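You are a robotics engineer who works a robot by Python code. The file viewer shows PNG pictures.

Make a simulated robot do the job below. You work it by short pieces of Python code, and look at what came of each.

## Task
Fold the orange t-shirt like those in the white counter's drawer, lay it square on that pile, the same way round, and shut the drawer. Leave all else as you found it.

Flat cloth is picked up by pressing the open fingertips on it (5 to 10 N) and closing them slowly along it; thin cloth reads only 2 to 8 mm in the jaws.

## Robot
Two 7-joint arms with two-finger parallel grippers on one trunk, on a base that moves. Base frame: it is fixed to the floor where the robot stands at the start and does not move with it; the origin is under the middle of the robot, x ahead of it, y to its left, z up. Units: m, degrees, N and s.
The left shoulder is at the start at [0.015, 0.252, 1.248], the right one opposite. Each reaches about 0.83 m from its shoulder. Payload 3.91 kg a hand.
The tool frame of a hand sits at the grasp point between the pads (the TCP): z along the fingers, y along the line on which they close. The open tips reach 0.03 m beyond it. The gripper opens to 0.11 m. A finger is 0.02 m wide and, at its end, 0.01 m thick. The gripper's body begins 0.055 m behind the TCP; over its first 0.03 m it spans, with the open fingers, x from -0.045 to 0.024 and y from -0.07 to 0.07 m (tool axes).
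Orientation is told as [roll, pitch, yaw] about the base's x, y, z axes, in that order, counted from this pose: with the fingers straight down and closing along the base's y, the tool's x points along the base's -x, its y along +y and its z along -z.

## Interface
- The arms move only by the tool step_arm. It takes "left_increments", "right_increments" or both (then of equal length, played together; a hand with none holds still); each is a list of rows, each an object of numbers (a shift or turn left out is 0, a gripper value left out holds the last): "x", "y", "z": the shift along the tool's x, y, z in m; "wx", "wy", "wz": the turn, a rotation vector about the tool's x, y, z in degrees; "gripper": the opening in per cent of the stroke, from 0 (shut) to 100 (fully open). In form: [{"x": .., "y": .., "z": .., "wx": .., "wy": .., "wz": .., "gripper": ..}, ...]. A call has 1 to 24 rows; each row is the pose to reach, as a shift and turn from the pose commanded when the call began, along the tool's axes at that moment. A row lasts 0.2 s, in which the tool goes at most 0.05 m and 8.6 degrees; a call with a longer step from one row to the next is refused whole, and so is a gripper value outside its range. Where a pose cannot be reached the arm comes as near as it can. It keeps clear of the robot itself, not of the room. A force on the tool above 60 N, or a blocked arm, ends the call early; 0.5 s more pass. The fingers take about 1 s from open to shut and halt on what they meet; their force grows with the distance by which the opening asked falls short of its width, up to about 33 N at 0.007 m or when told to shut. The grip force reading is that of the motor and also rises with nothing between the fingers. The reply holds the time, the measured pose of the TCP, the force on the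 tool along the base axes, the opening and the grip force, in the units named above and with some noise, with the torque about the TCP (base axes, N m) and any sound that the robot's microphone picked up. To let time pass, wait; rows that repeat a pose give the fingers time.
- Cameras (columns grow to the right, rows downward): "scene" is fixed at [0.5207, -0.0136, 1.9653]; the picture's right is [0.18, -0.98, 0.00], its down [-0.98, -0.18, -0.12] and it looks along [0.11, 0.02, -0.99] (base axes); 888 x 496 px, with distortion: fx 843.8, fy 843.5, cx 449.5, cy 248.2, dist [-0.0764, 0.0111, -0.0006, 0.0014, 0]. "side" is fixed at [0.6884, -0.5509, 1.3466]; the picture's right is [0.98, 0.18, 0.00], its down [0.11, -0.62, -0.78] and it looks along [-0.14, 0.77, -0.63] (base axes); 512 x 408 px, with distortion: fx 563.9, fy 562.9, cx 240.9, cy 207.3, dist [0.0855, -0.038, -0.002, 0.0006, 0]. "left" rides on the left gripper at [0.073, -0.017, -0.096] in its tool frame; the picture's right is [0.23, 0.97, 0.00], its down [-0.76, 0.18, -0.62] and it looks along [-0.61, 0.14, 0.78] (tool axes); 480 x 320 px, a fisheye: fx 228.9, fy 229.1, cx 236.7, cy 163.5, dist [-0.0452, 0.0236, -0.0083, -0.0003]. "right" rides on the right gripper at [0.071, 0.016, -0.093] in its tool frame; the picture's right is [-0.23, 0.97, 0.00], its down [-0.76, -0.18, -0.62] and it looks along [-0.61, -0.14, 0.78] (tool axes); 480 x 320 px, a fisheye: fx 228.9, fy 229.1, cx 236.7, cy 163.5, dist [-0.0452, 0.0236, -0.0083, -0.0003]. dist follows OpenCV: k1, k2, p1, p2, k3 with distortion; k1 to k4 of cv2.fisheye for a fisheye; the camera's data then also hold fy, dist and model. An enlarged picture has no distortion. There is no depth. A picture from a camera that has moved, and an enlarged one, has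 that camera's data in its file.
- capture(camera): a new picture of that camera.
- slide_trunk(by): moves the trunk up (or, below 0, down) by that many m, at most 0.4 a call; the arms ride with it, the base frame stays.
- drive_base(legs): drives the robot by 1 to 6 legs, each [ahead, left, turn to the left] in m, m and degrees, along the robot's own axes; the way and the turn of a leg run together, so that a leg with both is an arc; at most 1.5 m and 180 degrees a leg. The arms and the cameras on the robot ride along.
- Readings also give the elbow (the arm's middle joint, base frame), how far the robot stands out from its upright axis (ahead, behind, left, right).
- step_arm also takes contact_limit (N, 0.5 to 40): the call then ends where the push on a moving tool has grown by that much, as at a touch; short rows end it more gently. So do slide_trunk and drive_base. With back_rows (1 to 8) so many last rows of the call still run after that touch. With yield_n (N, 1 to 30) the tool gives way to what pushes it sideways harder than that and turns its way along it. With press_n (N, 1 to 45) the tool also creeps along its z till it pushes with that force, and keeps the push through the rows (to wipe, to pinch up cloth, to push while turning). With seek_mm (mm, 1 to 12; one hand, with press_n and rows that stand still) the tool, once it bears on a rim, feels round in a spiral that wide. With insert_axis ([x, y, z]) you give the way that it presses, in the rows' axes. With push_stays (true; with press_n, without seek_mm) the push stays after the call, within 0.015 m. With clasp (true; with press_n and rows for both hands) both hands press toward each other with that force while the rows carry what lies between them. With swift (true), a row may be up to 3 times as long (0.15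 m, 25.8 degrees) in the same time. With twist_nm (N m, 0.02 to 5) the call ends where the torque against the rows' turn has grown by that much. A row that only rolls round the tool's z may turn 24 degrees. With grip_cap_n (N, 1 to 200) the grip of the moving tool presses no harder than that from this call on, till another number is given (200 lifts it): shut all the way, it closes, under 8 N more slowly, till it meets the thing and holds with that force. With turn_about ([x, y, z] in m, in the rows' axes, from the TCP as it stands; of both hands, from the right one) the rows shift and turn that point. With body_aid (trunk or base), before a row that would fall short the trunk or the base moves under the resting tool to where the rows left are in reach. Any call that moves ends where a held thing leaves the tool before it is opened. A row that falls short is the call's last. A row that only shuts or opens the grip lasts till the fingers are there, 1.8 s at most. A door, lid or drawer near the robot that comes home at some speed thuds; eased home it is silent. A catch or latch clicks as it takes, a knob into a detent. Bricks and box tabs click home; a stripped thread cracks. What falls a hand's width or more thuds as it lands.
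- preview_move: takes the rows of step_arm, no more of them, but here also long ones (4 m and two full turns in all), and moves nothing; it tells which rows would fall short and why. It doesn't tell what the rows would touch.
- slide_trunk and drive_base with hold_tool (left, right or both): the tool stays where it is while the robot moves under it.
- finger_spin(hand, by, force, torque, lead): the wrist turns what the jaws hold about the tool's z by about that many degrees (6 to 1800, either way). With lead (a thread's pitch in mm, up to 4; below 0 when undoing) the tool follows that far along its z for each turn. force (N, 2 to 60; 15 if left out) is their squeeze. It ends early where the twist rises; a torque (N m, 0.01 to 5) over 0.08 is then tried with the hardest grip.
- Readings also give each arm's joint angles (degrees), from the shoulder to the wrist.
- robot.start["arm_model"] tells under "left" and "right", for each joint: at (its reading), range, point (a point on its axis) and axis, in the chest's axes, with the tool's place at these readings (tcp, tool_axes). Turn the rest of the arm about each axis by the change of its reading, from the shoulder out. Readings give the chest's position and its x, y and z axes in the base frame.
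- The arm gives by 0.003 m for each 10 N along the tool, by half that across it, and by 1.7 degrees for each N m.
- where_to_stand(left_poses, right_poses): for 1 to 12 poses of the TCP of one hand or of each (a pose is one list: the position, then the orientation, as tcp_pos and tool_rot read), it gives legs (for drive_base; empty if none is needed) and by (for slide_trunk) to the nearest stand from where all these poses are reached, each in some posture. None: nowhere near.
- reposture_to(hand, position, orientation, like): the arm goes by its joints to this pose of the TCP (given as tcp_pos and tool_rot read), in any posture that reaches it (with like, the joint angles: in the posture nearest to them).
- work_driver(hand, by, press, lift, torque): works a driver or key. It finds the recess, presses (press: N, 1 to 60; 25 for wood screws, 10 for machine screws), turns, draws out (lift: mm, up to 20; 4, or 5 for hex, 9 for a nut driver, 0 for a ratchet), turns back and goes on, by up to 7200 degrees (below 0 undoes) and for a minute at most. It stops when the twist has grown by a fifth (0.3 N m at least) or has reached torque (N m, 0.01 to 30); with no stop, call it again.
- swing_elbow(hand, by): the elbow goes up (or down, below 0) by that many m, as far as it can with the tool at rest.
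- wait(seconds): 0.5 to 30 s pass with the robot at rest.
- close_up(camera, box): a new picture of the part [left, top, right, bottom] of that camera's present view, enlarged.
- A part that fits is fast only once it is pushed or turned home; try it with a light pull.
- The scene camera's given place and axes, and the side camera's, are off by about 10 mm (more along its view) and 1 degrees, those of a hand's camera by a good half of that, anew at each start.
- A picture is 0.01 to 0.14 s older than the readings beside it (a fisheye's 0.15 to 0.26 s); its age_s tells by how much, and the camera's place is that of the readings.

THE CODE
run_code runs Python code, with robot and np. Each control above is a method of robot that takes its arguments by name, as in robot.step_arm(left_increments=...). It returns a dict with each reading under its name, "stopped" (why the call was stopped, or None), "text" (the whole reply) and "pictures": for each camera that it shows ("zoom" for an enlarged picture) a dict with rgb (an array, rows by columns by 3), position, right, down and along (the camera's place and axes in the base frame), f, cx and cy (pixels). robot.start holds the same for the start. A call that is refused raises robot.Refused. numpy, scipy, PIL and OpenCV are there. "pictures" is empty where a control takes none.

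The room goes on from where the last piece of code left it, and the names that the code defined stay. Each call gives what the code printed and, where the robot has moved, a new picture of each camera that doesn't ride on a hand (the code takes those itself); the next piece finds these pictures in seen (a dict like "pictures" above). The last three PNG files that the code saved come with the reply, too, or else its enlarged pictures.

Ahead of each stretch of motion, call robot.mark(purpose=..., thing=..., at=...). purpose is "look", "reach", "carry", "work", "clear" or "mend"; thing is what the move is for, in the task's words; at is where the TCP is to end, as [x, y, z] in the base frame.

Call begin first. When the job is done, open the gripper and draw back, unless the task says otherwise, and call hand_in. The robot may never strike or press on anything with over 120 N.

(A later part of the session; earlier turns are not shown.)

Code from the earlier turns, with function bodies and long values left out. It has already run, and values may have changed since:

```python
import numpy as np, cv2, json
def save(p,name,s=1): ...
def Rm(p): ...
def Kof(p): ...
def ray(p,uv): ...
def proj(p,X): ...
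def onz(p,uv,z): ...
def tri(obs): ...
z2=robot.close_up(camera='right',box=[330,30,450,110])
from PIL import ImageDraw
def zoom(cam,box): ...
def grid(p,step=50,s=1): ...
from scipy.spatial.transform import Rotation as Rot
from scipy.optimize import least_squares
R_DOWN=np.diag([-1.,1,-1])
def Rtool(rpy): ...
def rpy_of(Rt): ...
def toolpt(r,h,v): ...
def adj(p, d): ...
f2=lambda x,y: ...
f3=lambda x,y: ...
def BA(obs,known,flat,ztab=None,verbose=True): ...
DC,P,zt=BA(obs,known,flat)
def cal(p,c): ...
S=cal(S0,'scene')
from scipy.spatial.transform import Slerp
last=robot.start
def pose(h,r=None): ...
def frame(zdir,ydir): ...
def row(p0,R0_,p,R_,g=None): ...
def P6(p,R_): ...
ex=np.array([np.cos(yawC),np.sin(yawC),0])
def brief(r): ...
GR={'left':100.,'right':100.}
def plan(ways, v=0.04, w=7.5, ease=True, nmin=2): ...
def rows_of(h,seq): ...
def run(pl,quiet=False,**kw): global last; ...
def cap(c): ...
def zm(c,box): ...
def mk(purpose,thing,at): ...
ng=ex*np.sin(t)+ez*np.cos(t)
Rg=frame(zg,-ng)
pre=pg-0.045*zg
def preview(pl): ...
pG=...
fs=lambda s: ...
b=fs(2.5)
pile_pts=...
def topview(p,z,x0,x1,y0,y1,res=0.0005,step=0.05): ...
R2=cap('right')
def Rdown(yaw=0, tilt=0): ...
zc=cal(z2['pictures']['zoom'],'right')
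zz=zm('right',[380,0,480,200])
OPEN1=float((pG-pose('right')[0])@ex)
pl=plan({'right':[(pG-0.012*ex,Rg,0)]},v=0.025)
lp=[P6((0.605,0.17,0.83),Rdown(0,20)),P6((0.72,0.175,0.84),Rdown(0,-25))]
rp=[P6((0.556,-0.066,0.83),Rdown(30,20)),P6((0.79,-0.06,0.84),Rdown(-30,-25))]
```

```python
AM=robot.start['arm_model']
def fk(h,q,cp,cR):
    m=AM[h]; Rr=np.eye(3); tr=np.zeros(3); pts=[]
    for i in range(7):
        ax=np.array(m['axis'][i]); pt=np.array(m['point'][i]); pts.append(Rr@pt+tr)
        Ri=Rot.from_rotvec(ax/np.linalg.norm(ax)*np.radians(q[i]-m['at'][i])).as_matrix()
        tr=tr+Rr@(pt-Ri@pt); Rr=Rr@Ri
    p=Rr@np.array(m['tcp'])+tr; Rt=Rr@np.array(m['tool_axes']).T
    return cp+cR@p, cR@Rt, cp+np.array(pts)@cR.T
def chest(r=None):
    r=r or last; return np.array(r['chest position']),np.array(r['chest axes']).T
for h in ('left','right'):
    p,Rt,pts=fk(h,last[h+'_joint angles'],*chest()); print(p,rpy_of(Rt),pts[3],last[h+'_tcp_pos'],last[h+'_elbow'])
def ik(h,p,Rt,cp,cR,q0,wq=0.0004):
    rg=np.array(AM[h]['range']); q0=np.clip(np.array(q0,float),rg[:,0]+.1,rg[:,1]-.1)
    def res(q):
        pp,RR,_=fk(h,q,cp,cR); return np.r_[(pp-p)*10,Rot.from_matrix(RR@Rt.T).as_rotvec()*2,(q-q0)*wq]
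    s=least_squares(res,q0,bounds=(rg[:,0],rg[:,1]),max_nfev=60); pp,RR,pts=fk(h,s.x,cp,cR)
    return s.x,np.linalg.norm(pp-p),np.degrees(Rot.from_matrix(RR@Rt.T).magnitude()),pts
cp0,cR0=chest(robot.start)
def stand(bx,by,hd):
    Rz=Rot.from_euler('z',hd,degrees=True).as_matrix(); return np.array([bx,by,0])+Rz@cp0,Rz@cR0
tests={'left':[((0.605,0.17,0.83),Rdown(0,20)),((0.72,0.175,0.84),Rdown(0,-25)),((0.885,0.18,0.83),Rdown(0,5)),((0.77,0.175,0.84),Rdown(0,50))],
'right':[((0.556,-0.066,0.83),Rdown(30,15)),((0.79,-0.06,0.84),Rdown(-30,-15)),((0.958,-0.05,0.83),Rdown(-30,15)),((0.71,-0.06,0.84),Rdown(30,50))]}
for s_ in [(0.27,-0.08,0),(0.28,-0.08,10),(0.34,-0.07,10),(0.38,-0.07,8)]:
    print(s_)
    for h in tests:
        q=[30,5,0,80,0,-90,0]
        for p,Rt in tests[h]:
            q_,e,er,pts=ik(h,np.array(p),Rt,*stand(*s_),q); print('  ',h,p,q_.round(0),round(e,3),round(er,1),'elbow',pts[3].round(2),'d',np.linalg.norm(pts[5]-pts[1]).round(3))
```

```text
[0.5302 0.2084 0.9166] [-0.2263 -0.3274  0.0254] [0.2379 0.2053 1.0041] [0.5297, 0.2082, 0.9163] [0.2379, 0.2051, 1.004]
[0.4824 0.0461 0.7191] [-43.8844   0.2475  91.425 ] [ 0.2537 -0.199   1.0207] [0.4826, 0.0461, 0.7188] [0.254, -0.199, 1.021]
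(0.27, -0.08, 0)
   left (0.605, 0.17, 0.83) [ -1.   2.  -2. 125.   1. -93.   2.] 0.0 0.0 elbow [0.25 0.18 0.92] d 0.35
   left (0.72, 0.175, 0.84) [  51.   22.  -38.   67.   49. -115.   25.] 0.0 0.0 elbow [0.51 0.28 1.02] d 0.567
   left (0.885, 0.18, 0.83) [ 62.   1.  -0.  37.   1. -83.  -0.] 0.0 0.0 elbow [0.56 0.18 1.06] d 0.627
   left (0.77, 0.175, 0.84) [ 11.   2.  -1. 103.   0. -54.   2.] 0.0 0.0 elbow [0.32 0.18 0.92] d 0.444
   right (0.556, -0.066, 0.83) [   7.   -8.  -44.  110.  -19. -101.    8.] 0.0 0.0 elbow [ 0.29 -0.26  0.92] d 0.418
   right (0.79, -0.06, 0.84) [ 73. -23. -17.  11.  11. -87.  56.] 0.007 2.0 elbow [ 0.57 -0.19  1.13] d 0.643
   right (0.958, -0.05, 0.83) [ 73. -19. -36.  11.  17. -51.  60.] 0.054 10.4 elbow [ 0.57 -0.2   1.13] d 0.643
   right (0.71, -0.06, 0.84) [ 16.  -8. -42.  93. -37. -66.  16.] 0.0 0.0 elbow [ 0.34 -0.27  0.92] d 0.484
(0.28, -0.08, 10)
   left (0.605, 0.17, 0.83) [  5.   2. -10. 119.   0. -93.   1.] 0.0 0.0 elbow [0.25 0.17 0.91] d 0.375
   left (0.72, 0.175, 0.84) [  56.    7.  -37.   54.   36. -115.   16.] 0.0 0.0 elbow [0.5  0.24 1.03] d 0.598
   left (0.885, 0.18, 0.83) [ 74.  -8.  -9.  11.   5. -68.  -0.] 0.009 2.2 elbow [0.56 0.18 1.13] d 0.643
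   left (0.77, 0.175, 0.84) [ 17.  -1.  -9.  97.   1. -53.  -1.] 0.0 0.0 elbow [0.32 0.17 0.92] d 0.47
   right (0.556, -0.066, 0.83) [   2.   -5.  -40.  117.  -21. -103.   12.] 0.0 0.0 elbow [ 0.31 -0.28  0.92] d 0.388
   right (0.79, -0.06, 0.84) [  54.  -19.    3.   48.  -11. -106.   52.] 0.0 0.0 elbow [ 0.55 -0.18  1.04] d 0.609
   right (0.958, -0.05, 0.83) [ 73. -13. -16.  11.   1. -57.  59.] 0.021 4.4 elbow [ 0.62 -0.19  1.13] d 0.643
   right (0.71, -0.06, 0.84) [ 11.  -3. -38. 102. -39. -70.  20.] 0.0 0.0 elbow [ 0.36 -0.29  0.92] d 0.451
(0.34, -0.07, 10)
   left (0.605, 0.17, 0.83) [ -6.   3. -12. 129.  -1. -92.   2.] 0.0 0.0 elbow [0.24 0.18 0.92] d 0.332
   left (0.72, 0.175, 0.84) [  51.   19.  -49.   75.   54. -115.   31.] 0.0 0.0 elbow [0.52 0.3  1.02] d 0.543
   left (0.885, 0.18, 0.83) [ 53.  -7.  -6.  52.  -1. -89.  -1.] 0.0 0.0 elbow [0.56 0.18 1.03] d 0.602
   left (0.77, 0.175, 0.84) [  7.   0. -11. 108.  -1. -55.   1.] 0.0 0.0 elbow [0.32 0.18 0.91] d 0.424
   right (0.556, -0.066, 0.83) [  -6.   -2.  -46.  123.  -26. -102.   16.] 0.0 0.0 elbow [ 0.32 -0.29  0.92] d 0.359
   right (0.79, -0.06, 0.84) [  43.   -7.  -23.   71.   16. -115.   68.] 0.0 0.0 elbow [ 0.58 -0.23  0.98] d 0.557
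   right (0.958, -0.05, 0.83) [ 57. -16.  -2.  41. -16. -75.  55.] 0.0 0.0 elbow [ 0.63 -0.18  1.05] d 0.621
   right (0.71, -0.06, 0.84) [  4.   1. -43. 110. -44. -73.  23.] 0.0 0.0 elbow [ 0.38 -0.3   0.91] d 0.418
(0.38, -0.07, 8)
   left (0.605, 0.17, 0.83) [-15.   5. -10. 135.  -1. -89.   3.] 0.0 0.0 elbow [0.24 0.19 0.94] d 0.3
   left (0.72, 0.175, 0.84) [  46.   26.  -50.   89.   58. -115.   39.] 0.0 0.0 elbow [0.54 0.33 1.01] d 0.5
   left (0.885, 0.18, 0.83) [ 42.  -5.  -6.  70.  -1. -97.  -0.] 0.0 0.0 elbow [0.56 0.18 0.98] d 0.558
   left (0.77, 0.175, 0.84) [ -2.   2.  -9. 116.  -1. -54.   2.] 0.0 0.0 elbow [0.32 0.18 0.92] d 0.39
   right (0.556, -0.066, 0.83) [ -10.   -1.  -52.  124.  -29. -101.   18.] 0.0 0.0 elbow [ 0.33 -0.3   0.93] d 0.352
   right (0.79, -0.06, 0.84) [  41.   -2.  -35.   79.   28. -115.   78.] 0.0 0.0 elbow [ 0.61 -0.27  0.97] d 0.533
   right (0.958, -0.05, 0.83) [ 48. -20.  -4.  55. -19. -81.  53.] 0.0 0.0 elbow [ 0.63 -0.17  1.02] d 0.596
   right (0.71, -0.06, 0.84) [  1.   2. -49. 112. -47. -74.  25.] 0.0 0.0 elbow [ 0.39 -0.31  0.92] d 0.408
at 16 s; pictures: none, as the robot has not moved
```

```python
O=np.array([0.7452,0.204,0.]); ax_a=np.array([0.036,-0.9993,0]); ax_l=np.array([0.9993,0.036,0]); ZT=0.8015
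def sh(l,a,z): return O+l*ax_l+a*ax_a+np.array([0,0,z])
def la(p): d=np.array([p[0],p[1],0])-O; return float(d@ax_l),float(d@ax_a)
def Rp(yaw,tilt): return Rot.from_euler('z',yaw,degrees=True).as_matrix()@Rot.from_euler('y',-tilt,degrees=True).as_matrix()@R_DOWN
def tcp_from_tip(tip,R_): return np.array(tip)-0.03*R_[:,2]
for n in 'hn hf an af snl snt sfl sft shn shf cn cf'.split(): print(n,np.round(la(P[n]),3))
def emul(pl,s_):
    Rz=Rot.from_euler('z',s_[2],degrees=True).as_matrix(); bx,by,hd=last['robot x, y, heading']; Rn=Rot.from_euler('z',hd,degrees=True).as_matrix()
    return {h:[(np.array([bx,by,0])+Rn@Rz.T@(np.array(p)-np.array([s_[0],s_[1],0])),Rn@Rz.T@R_,g) for p,R_,g in s] for h,s in pl.items()}
def T_(l,a,z,yaw,tilt,g=None):
    R_=Rp(yaw,tilt); return (tcp_from_tip(sh(l,a,z),R_),R_,g)
seqL=[T_(-0.14,0.04,0.86,2,20),T_(-0.14,0.04,0.805,2,20),T_(-0.083,0.05,0.85,2,10),T_(-0.028,0.05,0.815,2,0),T_(0.1,0.04,0.87,2,5),T_(0.14,0.04,0.805,2,5),T_(0.083,0.05,0.85,2,28),T_(0.028,0.05,0.815,2,50)]
seqR=[T_(-0.207,0.28,0.86,-28,18),T_(-0.207,0.28,0.805,-28,18),T_(-0.083,0.27,0.89,2,10),T_(0.035,0.27,0.815,32,0),T_(0.17,0.28,0.87,33,10),T_(0.207,0.28,0.805,33,15),T_(0.083,0.27,0.89,2,30),T_(-0.035,0.27,0.815,-28,45)]
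for s_ in [(0.34,-0.07,10),(0.34,-0.07,5),(0.31,-0.07,10)]:
    print(s_)
    e=emul({'left':seqL,'right':seqR},s_)
    e['right']=[(np.array([0.42,0,0.85]),Rg,None)]+e['right']; e['left']=[(*pose('left'),None)]+e['left']
    preview(e)
    for h,sq in (('left',seqL),('right',seqR)):
        q=[30,5,0,80,0,-90,0]
        for p,Rt,_ in sq:
            q,e_,er,pts=ik(h,np.array(p),Rt,*stand(*s_),q); print('  ',h,p.round(3),q.round(0),round(e_,3),round(er,1),'elbow',pts[3].round(2),'d',np.linalg.norm(pts[5]-pts[1]).round(3))
```

```text
hn [-0.149  0.002]
hf [ 0.149 -0.001]
an [-0.149  0.23 ]
af [0.15  0.229]
snl [-0.185  0.216]
snt [-0.236  0.297]
sfl [0.189 0.213]
sft [0.238 0.295]
shn [-0.127  0.359]
shf [0.128 0.359]
cn [-0.05   0.398]
cf [0.05  0.397]
(0.34, -0.07, 10)
preview 9 rows: every row is in reach
   left [0.596 0.159 0.888] [  -3.    2.  -15.  138.   -4. -105.    5.] 0.0 0.0 elbow [0.26 0.18 0.92] d 0.287
   left [0.596 0.159 0.833] [ -7.   3. -15. 130.  -4. -93.   6.] 0.0 0.0 elbow [0.24 0.18 0.92] d 0.324
   left [0.659 0.151 0.88 ] [  13.   -3.  -14.  122.   -3. -115.    5.] 0.0 0.0 elbow [0.36 0.17 0.92] d 0.365
   left [0.719 0.153 0.845] [  25.   -5.  -12.   99.   -2. -114.    4.] 0.0 0.0 elbow [0.43 0.17 0.94] d 0.461
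   left [0.844 0.168 0.9  ] [  46.   -7.  -10.   76.   -0. -108.    4.] 0.0 0.0 elbow [0.53 0.18 1.  ] d 0.54
   left [0.884 0.169 0.835] [ 53.  -7.  -9.  53.   0. -91.   4.] 0.0 0.0 elbow [0.56 0.18 1.02] d 0.6
   left [0.816 0.157 0.876] [ 27.  -4. -13.  98.  -3. -88.   5.] 0.0 0.0 elbow [0.44 0.17 0.94] d 0.464
   left [0.752 0.154 0.834] [  4.   1. -15. 110.  -8. -54.   8.] 0.0 0.0 elbow [0.3  0.18 0.91] d 0.416
   right [ 0.54  -0.079  0.889] [ -14.  -14.  -47.  129.  -48. -109.   58.] 0.0 0.0 elbow [ 0.27 -0.24  0.95] d 0.331
   right [ 0.54  -0.079  0.834] [ -15.  -11.  -44.  122.  -43. -100.   64.] 0.0 0.0 elbow [ 0.27 -0.25  0.95] d 0.364
   right [ 0.667 -0.069  0.92 ] [   8.  -23.  -26.  121.  -31. -115.   16.] 0.003 1.1 elbow [ 0.39 -0.17  0.95] d 0.366
   right [ 0.79  -0.065  0.845] [  31.  -16.  -13.   85.  -11. -109.   -8.] 0.0 0.0 elbow [ 0.52 -0.19  0.96] d 0.511
   right [ 0.921 -0.073  0.9  ] [ 50. -13.  -6.  67.  -4. -98. -12.] 0.0 0.0 elbow [ 0.61 -0.2   1.02] d 0.567
   right [ 0.956 -0.073  0.834] [ 53. -11.  -4.  50.  -2. -79. -13.] 0.0 0.0 elbow [ 0.63 -0.21  1.03] d 0.605
   right [ 0.823 -0.063  0.916] [ 22. -22. -14. 103. -29. -90.  15.] 0.0 0.0 elbow [ 0.47 -0.17  0.96] d 0.446
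   right [ 0.701 -0.057  0.836] [  2. -18. -35.  99. -62. -83.  66.] 0.0 0.0 elbow [ 0.36 -0.2   0.94] d 0.463
(0.34, -0.07, 5)
preview 9 rows: every row is in reach
   left [0.596 0.159 0.888] [  -7.    2.  -11.  141.   -4. -104.    6.] 0.0 0.0 elbow [0.26 0.18 0.92] d 0.27
   left [0.596 0.159 0.833] [-11.   3. -11. 133.  -4. -91.   7.] 0.0 0.0 elbow [0.24 0.18 0.93] d 0.31
   left [0.659 0.151 0.88 ] [   9.   -2.  -10.  126.   -3. -115.    5.] 0.0 0.0 elbow [0.36 0.17 0.92] d 0.346
   left [0.719 0.153 0.845] [  21.  -10.   -2.  104.  -10. -115.   -3.] 0.0 0.0 elbow [0.43 0.13 0.93] d 0.442
   left [0.844 0.168 0.9  ] [  43.   -9.    0.   83.   -8. -110.   -2.] 0.0 0.0 elbow [0.54 0.15 0.99] d 0.52
   left [0.884 0.169 0.835] [ 48.  -8.   2.  62.  -7. -94.  -1.] 0.0 0.0 elbow [0.56 0.16 1.  ] d 0.58
   left [0.816 0.157 0.876] [ 23.  -9.  -3. 103.  -8. -88.  -1.] 0.0 0.0 elbow [0.44 0.14 0.93] d 0.444
   left [0.752 0.154 0.834] [ -1.  -6.  -6. 114.  -7. -53.   0.] 0.0 0.0 elbow [0.3  0.14 0.92] d 0.401
   right [ 0.54  -0.079  0.889] [ -12.  -14.  -49.  127.  -47. -109.   56.] 0.0 0.0 elbow [ 0.26 -0.23  0.95] d 0.341
   right [ 0.54  -0.079  0.834] [ -14.  -11.  -46.  120.  -42. -100.   62.] 0.0 0.0 elbow [ 0.26 -0.24  0.94] d 0.373
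   right [ 0.667 -0.069  0.92 ] [  10.  -23.  -29.  118.  -29. -115.   16.] 0.002 1.0 elbow [ 0.39 -0.17  0.95] d 0.383
   right [ 0.79  -0.065  0.845] [  34.  -18.  -17.   80.  -10. -107.   -7.] 0.0 0.0 elbow [ 0.52 -0.2   0.97] d 0.53
   right [ 0.921 -0.073  0.9  ] [ 54. -16.  -9.  59.  -3. -95. -11.] 0.0 0.0 elbow [ 0.61 -0.2   1.04] d 0.587
   right [ 0.956 -0.073  0.834] [ 59. -14.  -7.  38.  -1. -73. -13.] 0.0 0.0 elbow [ 0.63 -0.21  1.06] d 0.625
   right [ 0.823 -0.063  0.916] [ 24. -23. -18.  98. -28. -89.  16.] 0.0 0.0 elbow [ 0.46 -0.17  0.96] d 0.464
   right [ 0.701 -0.057  0.836] [  4. -18. -39.  96. -60. -83.  66.] 0.0 0.0 elbow [ 0.35 -0.2   0.94] d 0.475
(0.31, -0.07, 10)
preview 9 rows: every row is in reach
   left [0.596 0.159 0.888] [   2.    1.  -15.  133.   -4. -105.    5.] 0.0 0.0 elbow [0.26 0.17 0.91] d 0.31
   left [0.596 0.159 0.833] [ -2.   2. -14. 126.  -3. -94.   5.] 0.0 0.0 elbow [0.24 0.18 0.92] d 0.345
   left [0.659 0.151 0.88 ] [  17.   -4.  -14.  116.   -3. -113.    5.] 0.0 0.0 elbow [0.35 0.17 0.92] d 0.391
   left [0.719 0.153 0.845] [  30.   -6.  -12.   92.   -2. -112.    4.] 0.0 0.0 elbow [0.42 0.17 0.95] d 0.488
   left [0.844 0.168 0.9  ] [  52.   -7.   -9.   66.    0. -103.    4.] 0.0 0.0 elbow [0.53 0.18 1.02] d 0.569
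   left [0.884 0.169 0.835] [ 62.  -8.  -8.  36.   1. -83.   4.] 0.0 0.0 elbow [0.56 0.18 1.07] d 0.628
   left [0.816 0.157 0.876] [ 32.  -5. -13.  91.  -3. -85.   5.] 0.0 0.0 elbow [0.43 0.17 0.95] d 0.491
   left [0.752 0.154 0.834] [  9.  -1. -15. 105.  -7. -54.   8.] 0.0 0.0 elbow [0.3  0.17 0.91] d 0.438
   right [ 0.54  -0.079  0.889] [ -10.  -16.  -43.  127.  -46. -109.   55.] 0.0 0.0 elbow [ 0.26 -0.22  0.95] d 0.341
   right [ 0.54  -0.079  0.834] [ -12.  -13.  -40.  120.  -41. -100.   61.] 0.0 0.0 elbow [ 0.26 -0.24  0.94] d 0.373
   right [ 0.667 -0.069  0.92 ] [  13.  -23.  -22.  117.  -28. -115.   15.] 0.002 0.9 elbow [ 0.38 -0.17  0.95] d 0.387
   right [ 0.79  -0.065  0.845] [  36.  -16.  -11.   78.   -9. -107.   -8.] 0.0 0.0 elbow [ 0.52 -0.19  0.97] d 0.535
   right [ 0.921 -0.073  0.9  ] [ 57. -12.  -4.  56.  -3. -94. -12.] 0.0 0.0 elbow [ 0.61 -0.2   1.05] d 0.593
   right [ 0.956 -0.073  0.834] [ 62. -11.  -3.  33.  -1. -71. -14.] 0.0 0.0 elbow [ 0.63 -0.21  1.07] d 0.631
   right [ 0.823 -0.063  0.916] [ 27. -23. -11.  97. -28. -88.  14.] 0.0 0.0 elbow [ 0.46 -0.16  0.96] d 0.468
   right [ 0.701 -0.057  0.836] [  5. -20. -31.  95. -61. -81.  65.] 0.0 0.0 elbow [ 0.34 -0.19  0.94] d 0.476
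at 16 s; pictures: scene, side
```

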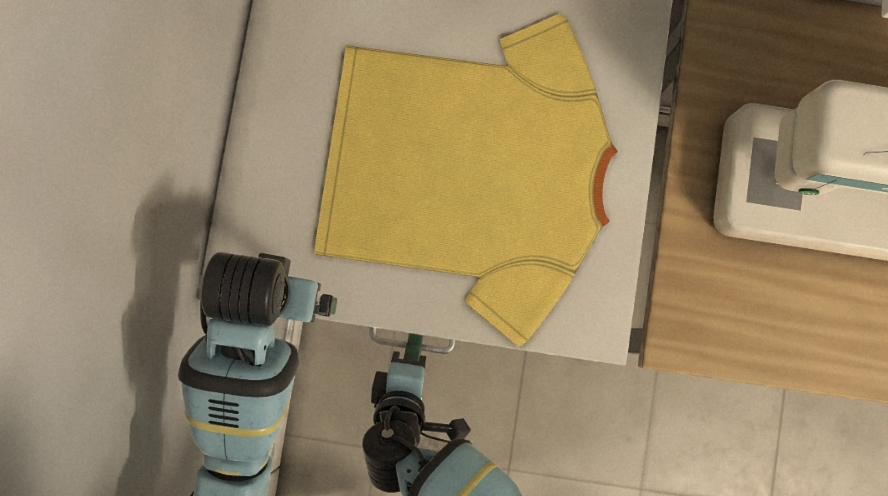

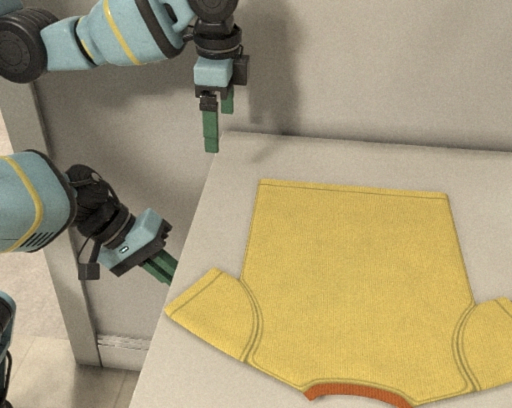

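```python
OPN=32.  # per cent: 35 mm
# near-side pinch places (tip centre, in the shirt's frame)
tL=T_(-0.137,0.0265,0.862,2,20,OPN)
u_n=np.array([0.496,0.868,0]); w_n=np.array([0.868,-0.496,0])
cR_=P['snt']*[1,1,0]+0.019*w_n+0.030*u_n; print(cR_,la(cR_))
Rr_=Rp(-29.7,18); tR=(tcp_from_tip(cR_+[0,0,0.862],Rr_),Rr_,OPN)
p0,R0_=pose('right')
mk('clear','drawer handle',pre)
run({'right':[(p0-0.001*ng,Rg,28)]},quiet=True)
pl0,Rl0=pose('left')
Rmid=Slerp([0,1],Rot.from_matrix([Rg,Rr_]))([0.25,0.6]).as_matrix()
Rlm=Slerp([0,1],Rot.from_matrix([Rl0,tL[1]]))([0.1,0.4,0.7]).as_matrix()
pl=plan({'right':[(pre,Rg,28),((0.43,0.01,0.83),Rmid[0],30),((0.47,-0.04,0.895),Rmid[1],OPN),tR],
         'left':[(pl0+(tL[0]-pl0)*f_,Rlm[i],100+(OPN-100)*f_) for i,f_ in enumerate((0.1,0.4,0.7))]+[tL]})
if preview(pl):
    mk('reach','orange t-shirt',tR[0]); run(pl)
```

```text
[ 0.5517 -0.0851  0.    ] (-0.203758087208481, 0.2819542256285393)
preview 19 rows: every row is in reach
t=21.1 stopped=None
 left: p=[0.5996, 0.1717, 0.8908] rot=[-0.1, -20.0, 2.0] F=[0.0, -0.1, -0.2] w=0.0338 gf=0.1 q=[47.0, -10.8, 0.7, 71.1, -11.1, -87.9, 4.7] el=[0.234, 0.1901, 1.0033]
 right: p=[0.5415, -0.0802, 0.8909] rot=[0.2, -18.0, -29.8] F=[-0.1, 0.1, -0.2] w=0.0338 gf=0.0 q=[55.2, 4.6, -47.9, 74.7, 17.6, -97.8, 71.9] el=[0.2641, -0.2561, 1.0251]
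 base=[0.0006, 0.0036, -0.0] out=[0.62, 0.28, 0.32, 0.33] chest=[-0.0048, -0.0, 1.2518] trunk=[-0.501, 0.014]
 left joints allow a turn about the tool's z of: [220.0, -20.0] | right joints allow a turn about the tool's z of: [120.0, -270.0]
at 21 s; pictures: scene, side
```

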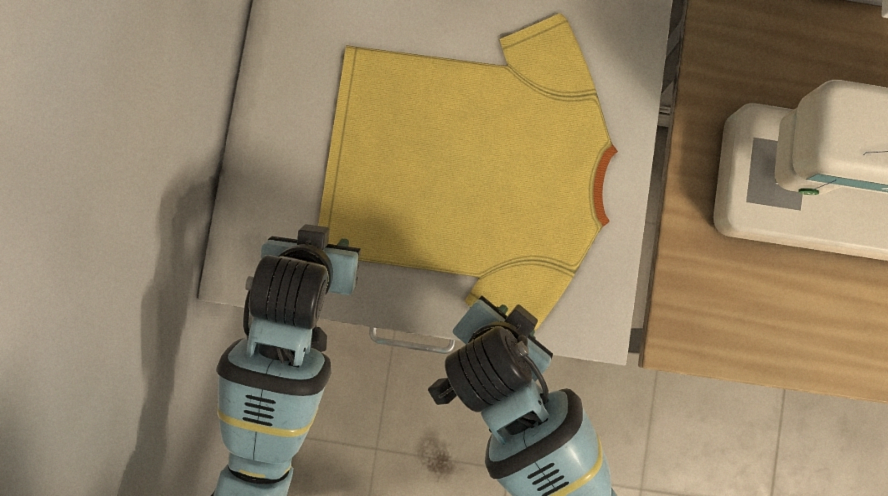

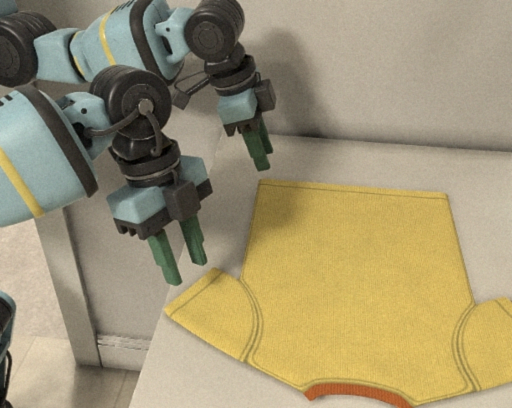

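```python
def leg_to(x,y,hd):
    bx,by,h0=last['robot x, y, heading']; ph=np.radians(hd-h0); m=np.radians(h0)+ph/2
    d=np.array([x-bx,y-by]); k=1 if abs(ph)<1e-6 else (ph/2)/np.sin(ph/2)
    return [round(float(k*(d[0]*np.cos(m)+d[1]*np.sin(m))),4),round(float(k*(-d[0]*np.sin(m)+d[1]*np.cos(m))),4),round(float(hd-h0),2)]
mk('reach','orange t-shirt',tR[0])
last=robot.drive_base(legs=[leg_to(0.19,-0.075,4)],hold_tool='both'); brief(last)
if not last['stopped'] and last['left_elbow'][1]<0.23:
    last=robot.drive_base(legs=[leg_to(0.33,-0.08,8)],hold_tool='both'); brief(last)
```

```text
t=25.1 stopped=None
 left: p=[0.6004, 0.1704, 0.8908] rot=[-0.1, -19.9, 2.1] F=[0.0, -0.4, 0.0] w=0.0338 gf=0.0 q=[23.9, -8.6, -0.2, 107.9, -8.3, -101.4, -3.2] el=[0.259, 0.1449, 0.9349]
 right: p=[0.5427, -0.0813, 0.8904] rot=[0.2, -18.2, -30.1] F=[-0.1, 0.0, -0.3] w=0.0338 gf=0.3 q=[40.4, 5.3, -54.5, 103.0, 9.9, -114.7, 87.5] el=[0.358, -0.3112, 0.9679]
 base=[0.1464, -0.0632, 3.0] out=[0.48, 0.28, 0.31, 0.33] chest=[0.1437, -0.0636, 1.252] trunk=[-0.501, 0.013]
 cut short: leg 1
t=26.5 stopped=None
 left: p=[0.6003, 0.171, 0.8907] rot=[-0.1, -20.0, 2.1] F=[0.4, -0.2, -0.3] w=0.0338 gf=0.0 q=[21.7, -8.5, -0.6, 111.0, -8.2, -102.1, -3.7] el=[0.26, 0.1429, 0.931]
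 right: p=[0.5425, -0.0808, 0.8905] rot=[0.3, -18.2, -30.1] F=[0.0, 0.5, 0.1] w=0.0338 gf=0.0 q=[42.9, 8.2, -59.7, 105.8, 14.7, -115.2, 94.4] el=[0.3859, -0.3263, 0.9751]
 base=[0.1643, -0.065, 3.4] out=[0.47, 0.28, 0.31, 0.34] chest=[0.1594, -0.0653, 1.2515] trunk=[-0.501, 0.014]
 cut short: leg 1
at 26 s; pictures: scene, side
```

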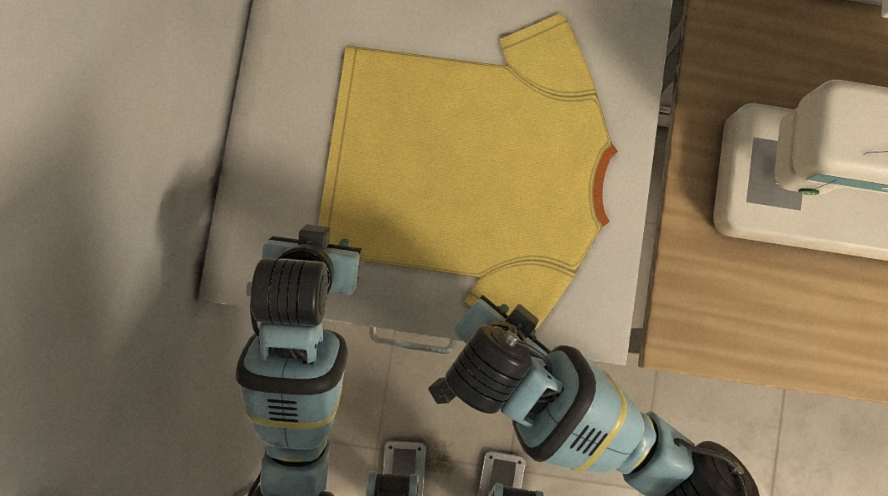

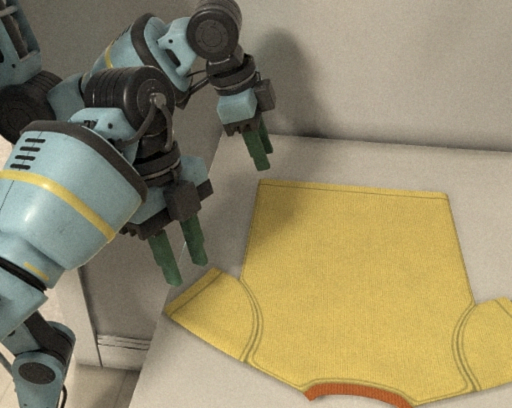

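```python
def overlay(p,pts,s=3,name=None,crop=None):
    im=grid(p,s=s); d=ImageDraw.Draw(im)
    for X,c in pts:
        u=(proj(p,X)+.5)*s; d.ellipse([u[0]-3,u[1]-3,u[0]+3,u[1]+3],fill=c)
    if crop: im=im.crop([c*s for c in crop])
    if name: im.save(name)
    return im
def foot(tip,R_,w):
    y_=R_[:,1]; x_=np.cross(y_,[0,0,1.]); 
    return [(np.array([tip[0],tip[1],0.806])+sy*(w/2+dy)*y_+sx*0.01*x_,(0,0,255)) for sy in(-1,1) for dy in (0,.01) for sx in(-1,1)]
feat=[(P[n],(255,0,0)) for n in 'hn an snl snt shn'.split()]
L3=cap('left');R3=cap('right')
overlay(L3,feat+foot(sh(-0.137,0.0265,0),tL[1],.034),name='a.png'); overlay(R3,feat+foot(cR_,Rr_,.034),name='b.png')
e={'left':[T_(-0.137,0.03,0.805,2,20),T_(-0.083,0.05,0.85,2,10),T_(-0.028,0.05,0.815,2,-3)],'right':[T_(-0.204,0.28,0.805,-30,18),T_(-0.083,0.27,0.89,2,18),T_(0.035,0.27,0.815,30,22)]}
preview(e)
```

```text
preview 3 rows: every row is in reach
at 26 s; pictures: scene, side, a.png, b.png
```

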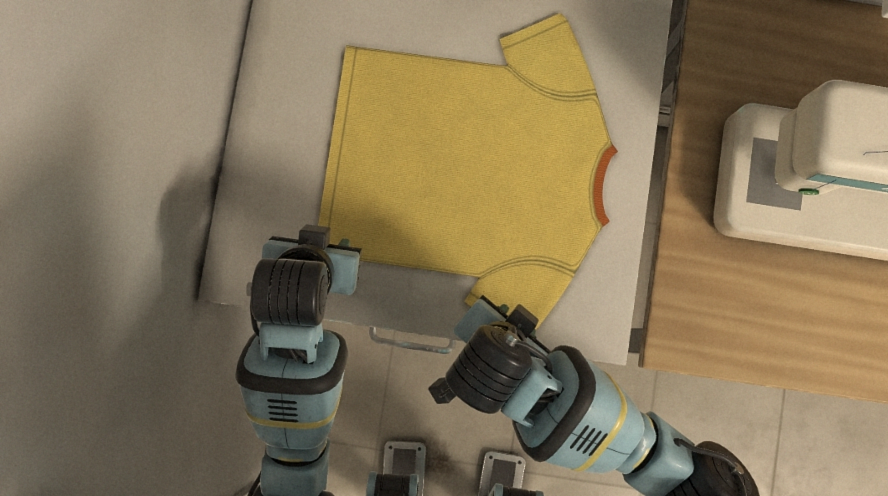

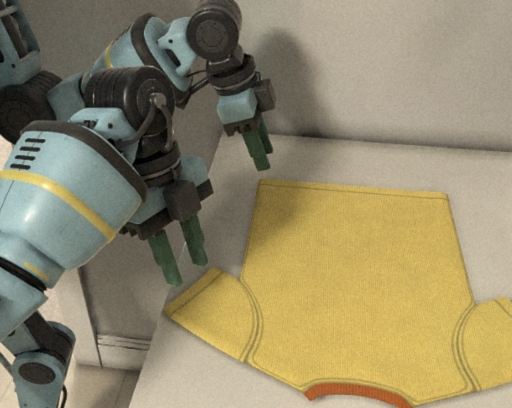

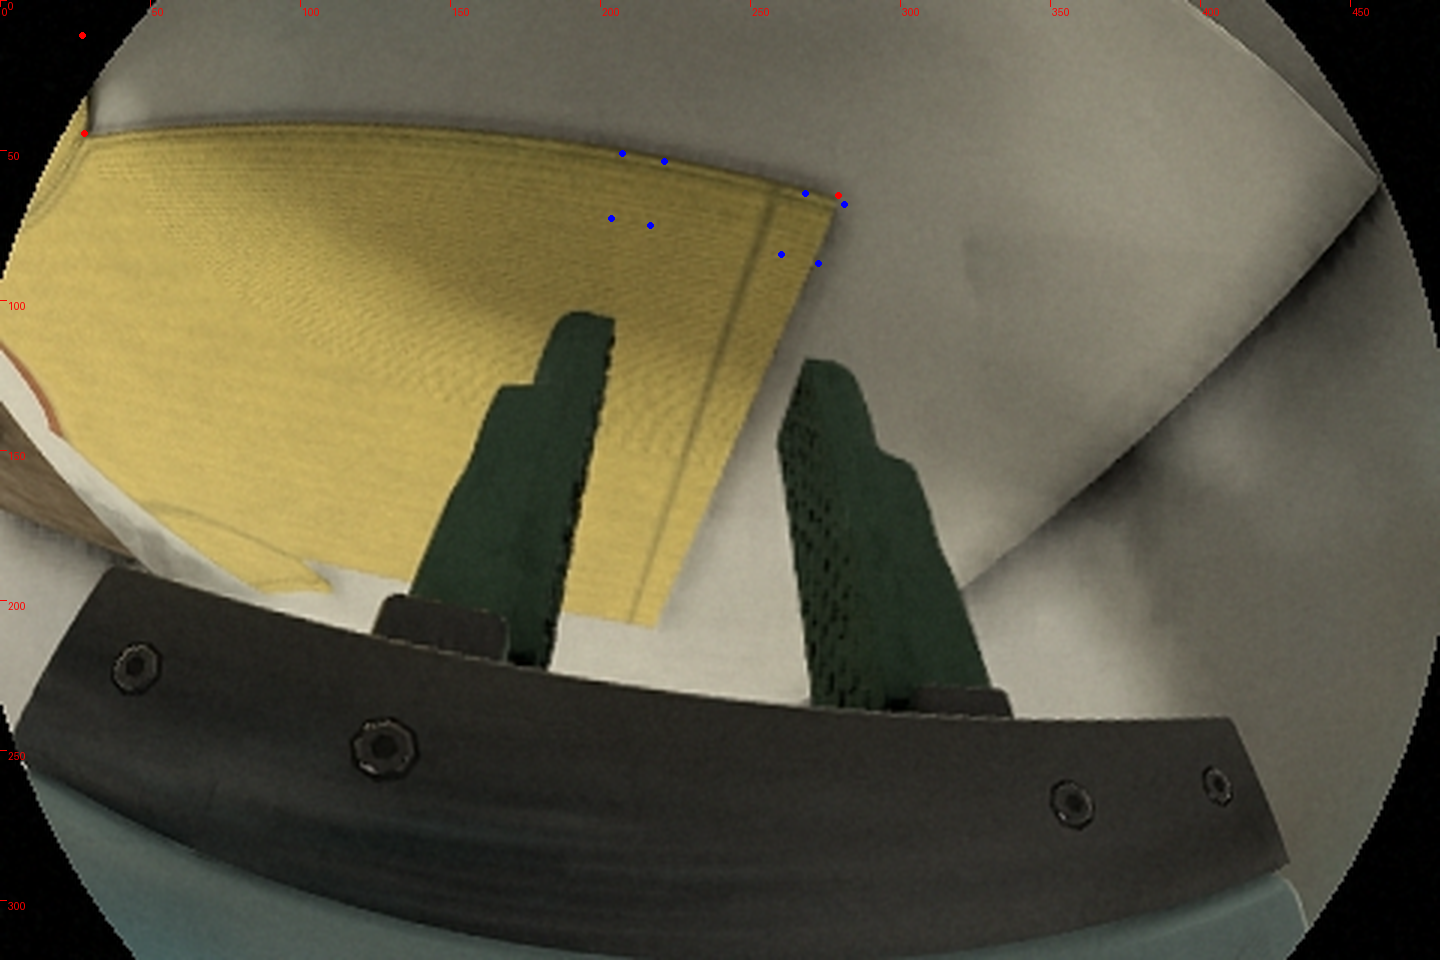

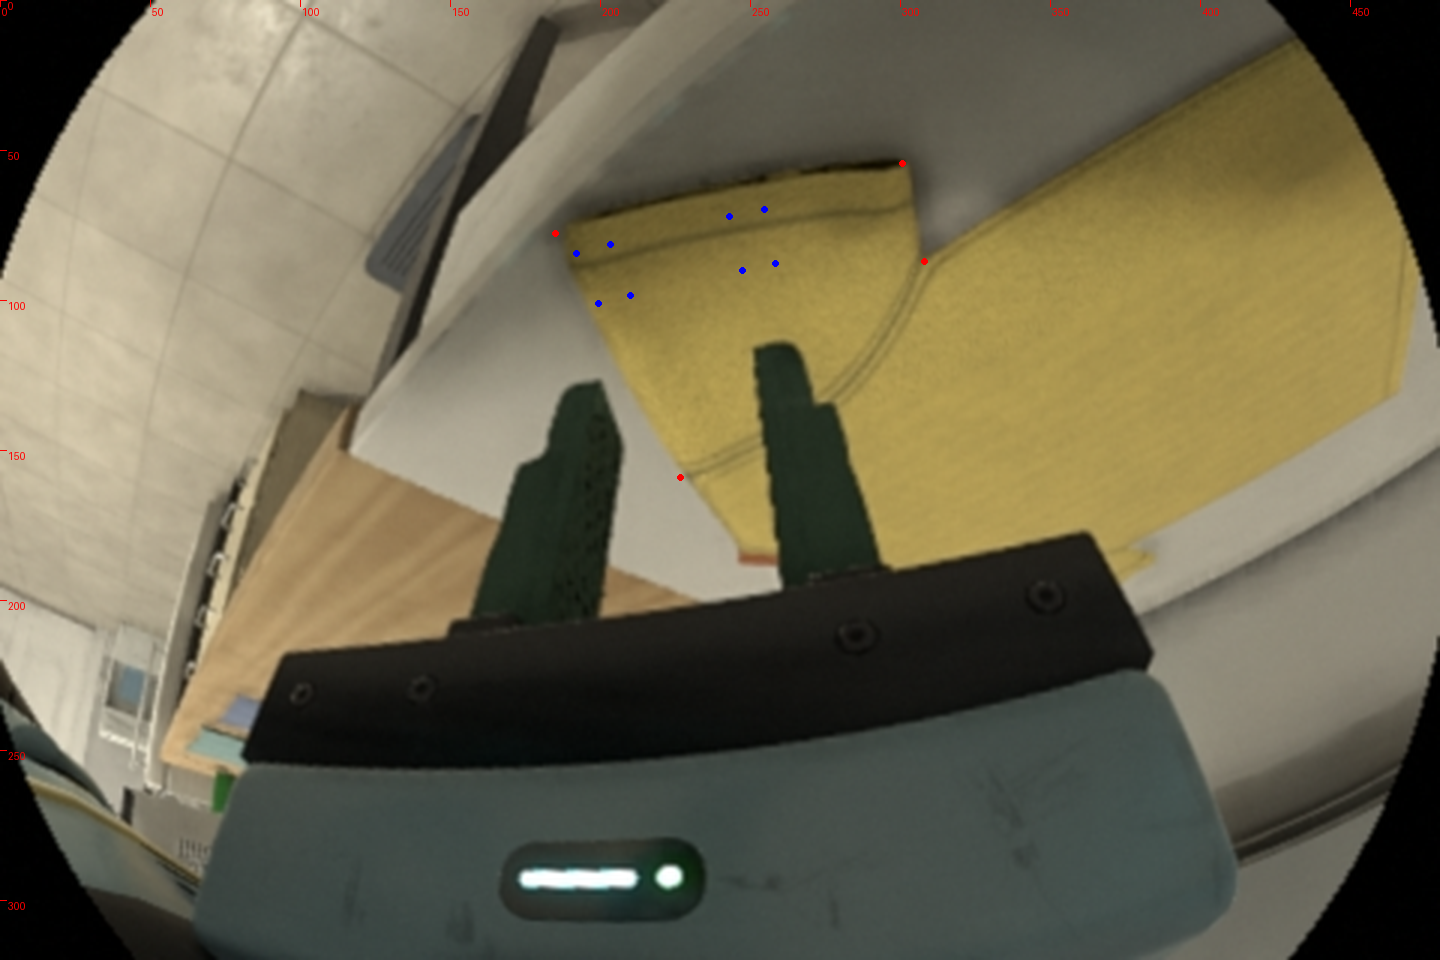

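```python
tL=T_(-0.134,0.031,0.8115,2,12,OPN); tR=(tcp_from_tip(cR_+0.001*u_n+[0,0,0.8125],Rr_),Rr_,OPN)
mk('reach','orange t-shirt',tL[0])
run(plan({'left':[tL],'right':[tR]},v=0.02,w=4))
def still(hs,n): return {h:[(*pose(h),GR[h])]*n for h in hs}
if not last['stopped']:
    run(still(('left','right'),6),press_n=7)
    grid(cap('left'),s=2).save('a.png'); grid(cap('right'),s=2).save('b.png')
```

```text
t=27.7 stopped=None
 left: p=[0.6053, 0.1683, 0.8413] rot=[0.3, -12.2, 2.0] F=[0.0, 0.0, 0.2] w=0.0338 gf=0.1 q=[23.8, -8.4, -0.1, 99.8, -8.5, -100.8, -2.7] el=[0.2719, 0.1453, 0.9341]
 right: p=[0.5441, -0.0793, 0.8407] rot=[0.0, -18.1, -29.8] F=[-0.5, 0.3, -0.1] w=0.0338 gf=0.2 q=[40.1, 8.5, -61.4, 99.5, 12.2, -107.3, 93.9] el=[0.372, -0.3281, 0.9651]
 base=[0.1644, -0.065, 3.4] out=[0.48, 0.28, 0.31, 0.34] chest=[0.1591, -0.0652, 1.2515] trunk=[-0.501, 0.014]
 left joints allow a turn about the tool's z of: [230.0, 0.0] | right joints allow a turn about the tool's z of: [90.0, -320.0]
t=29.1 stopped=None
 left: p=[0.6071, 0.1687, 0.8359] rot=[0.1, -12.0, 2.0] F=[-0.7, 0.2, 7.9] w=0.0338 gf=0.2 q=[24.0, -8.3, 0.2, 98.4, -8.2, -99.8, -2.7] el=[0.273, 0.1461, 0.9349]
 right: p=[0.5456, -0.0805, 0.8352] rot=[0.2, -18.1, -29.8] F=[-0.2, 0.2, 6.8] w=0.0338 gf=0.1 q=[39.8, 8.7, -61.3, 98.7, 12.0, -106.1, 93.6] el=[0.3699, -0.3301, 0.965]
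 base=[0.1644, -0.065, 3.4] out=[0.49, 0.28, 0.31, 0.34] chest=[0.1583, -0.0654, 1.2517] trunk=[-0.501, 0.014]
 left_mean force: [-0.4, 0.21, 4.25] | right_mean force: [-1.01, 0.03, 4.08] | left joints allow a turn about the tool's z of: [230.0, 0.0] | right joints allow a turn about the tool's z of: [90.0, -320.0]
at 29 s; pictures: scene, side, a.png, b.png
```

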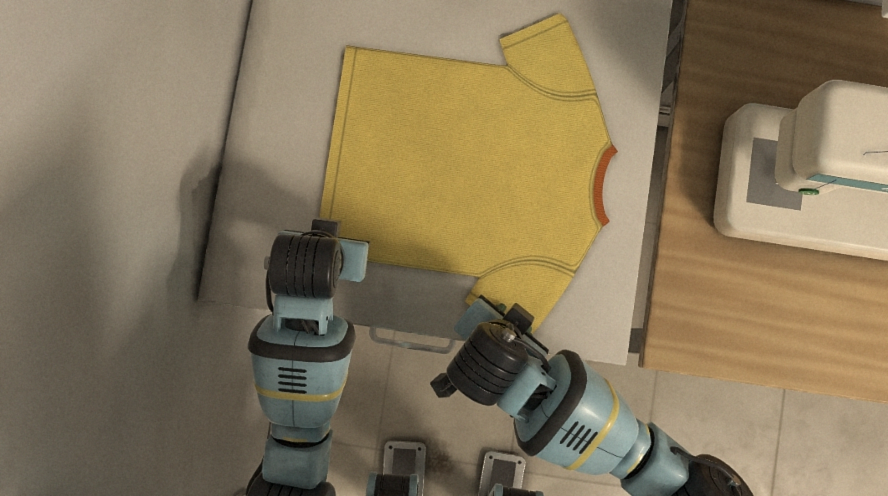

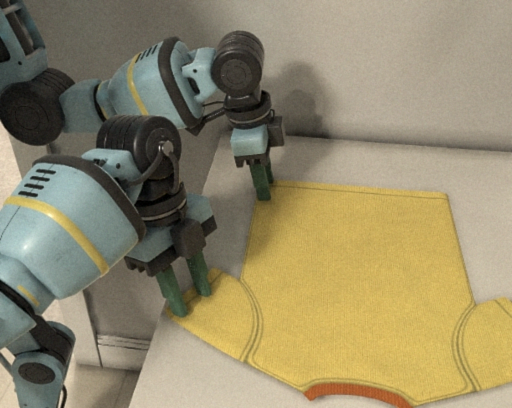

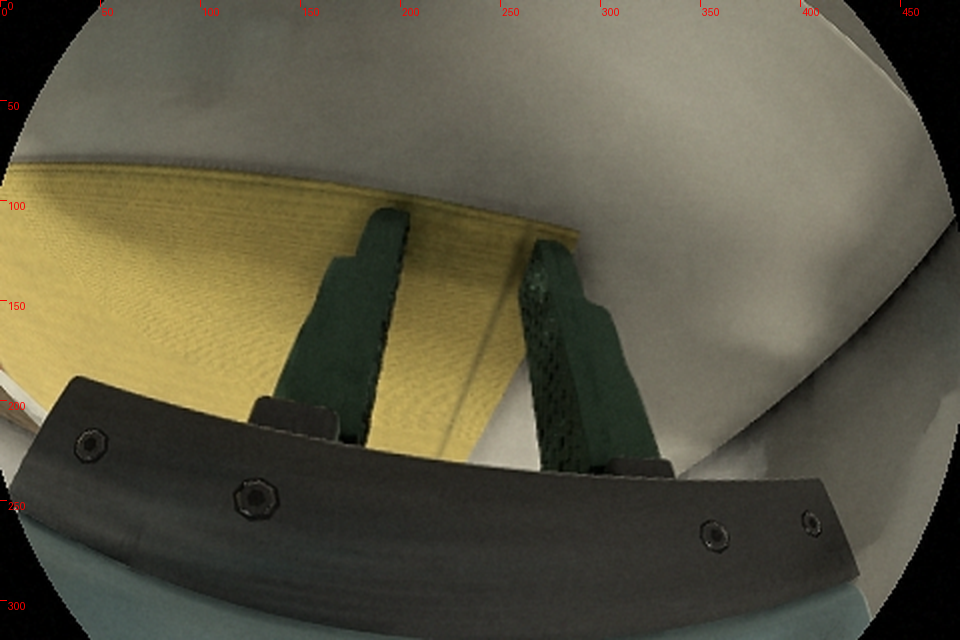

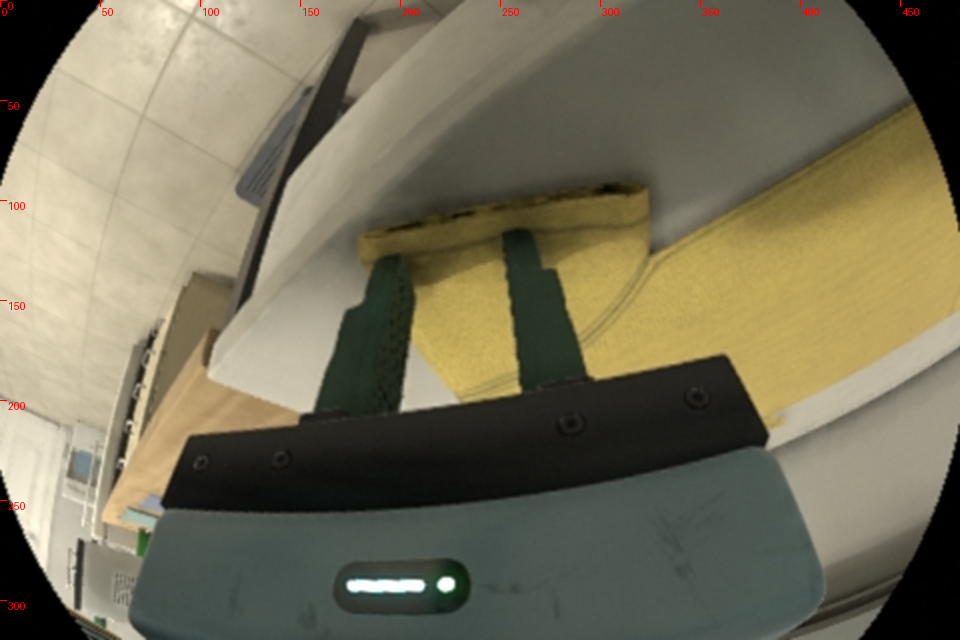

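```python
def pinch(shifts,n=8,f=7):
    pl={}
    for h,s in shifts.items():
        p,R_=pose(h); g0=GR[h]
        pl[h]=[(p+R_[:,1]*s*min(1,(i+1)/n),R_,g0*max(0,1-(i+1)/n)) for i in range(n+2)]
    return run(pl,press_n=f)
mk('reach','orange t-shirt',pose('left')[0])
pinch({'left':-0.011,'right':0.010})
grid(cap('left'),s=2).save('a.png'); grid(cap('right'),s=2).save('b.png'); grid(zm('side',[140,150,340,350]),s=2).save('c.png')
```

```text
t=31.3 stopped=None
 left: p=[0.6082, 0.1584, 0.836] rot=[0.2, -12.1, 2.0] F=[0.5, 1.3, 5.4] w=0.0043 gf=10.6 q=[24.0, -9.1, -0.8, 98.1, -9.1, -99.6, -1.9] el=[0.2729, 0.1411, 0.9361]
 right: p=[0.551, -0.0724, 0.8353] rot=[0.3, -18.0, -29.5] F=[-1.6, -1.5, 7.4] w=0.0036 gf=8.6 q=[40.5, 7.4, -61.3, 96.8, 11.9, -105.6, 93.1] el=[0.374, -0.3211, 0.9659]
 base=[0.1644, -0.065, 3.4] out=[0.49, 0.28, 0.32, 0.33] chest=[0.1586, -0.0653, 1.2516] trunk=[-0.501, 0.014]
 left_mean force: [0.0, 1.49, 6.65] | right_mean force: [-1.03, -1.54, 7.45] | left joints allow a turn about the tool's z of: [230.0, 0.0] | right joints allow a turn about the tool's z of: [90.0, -320.0]
at 31 s; pictures: scene, side, a.png, b.png, c.png
```

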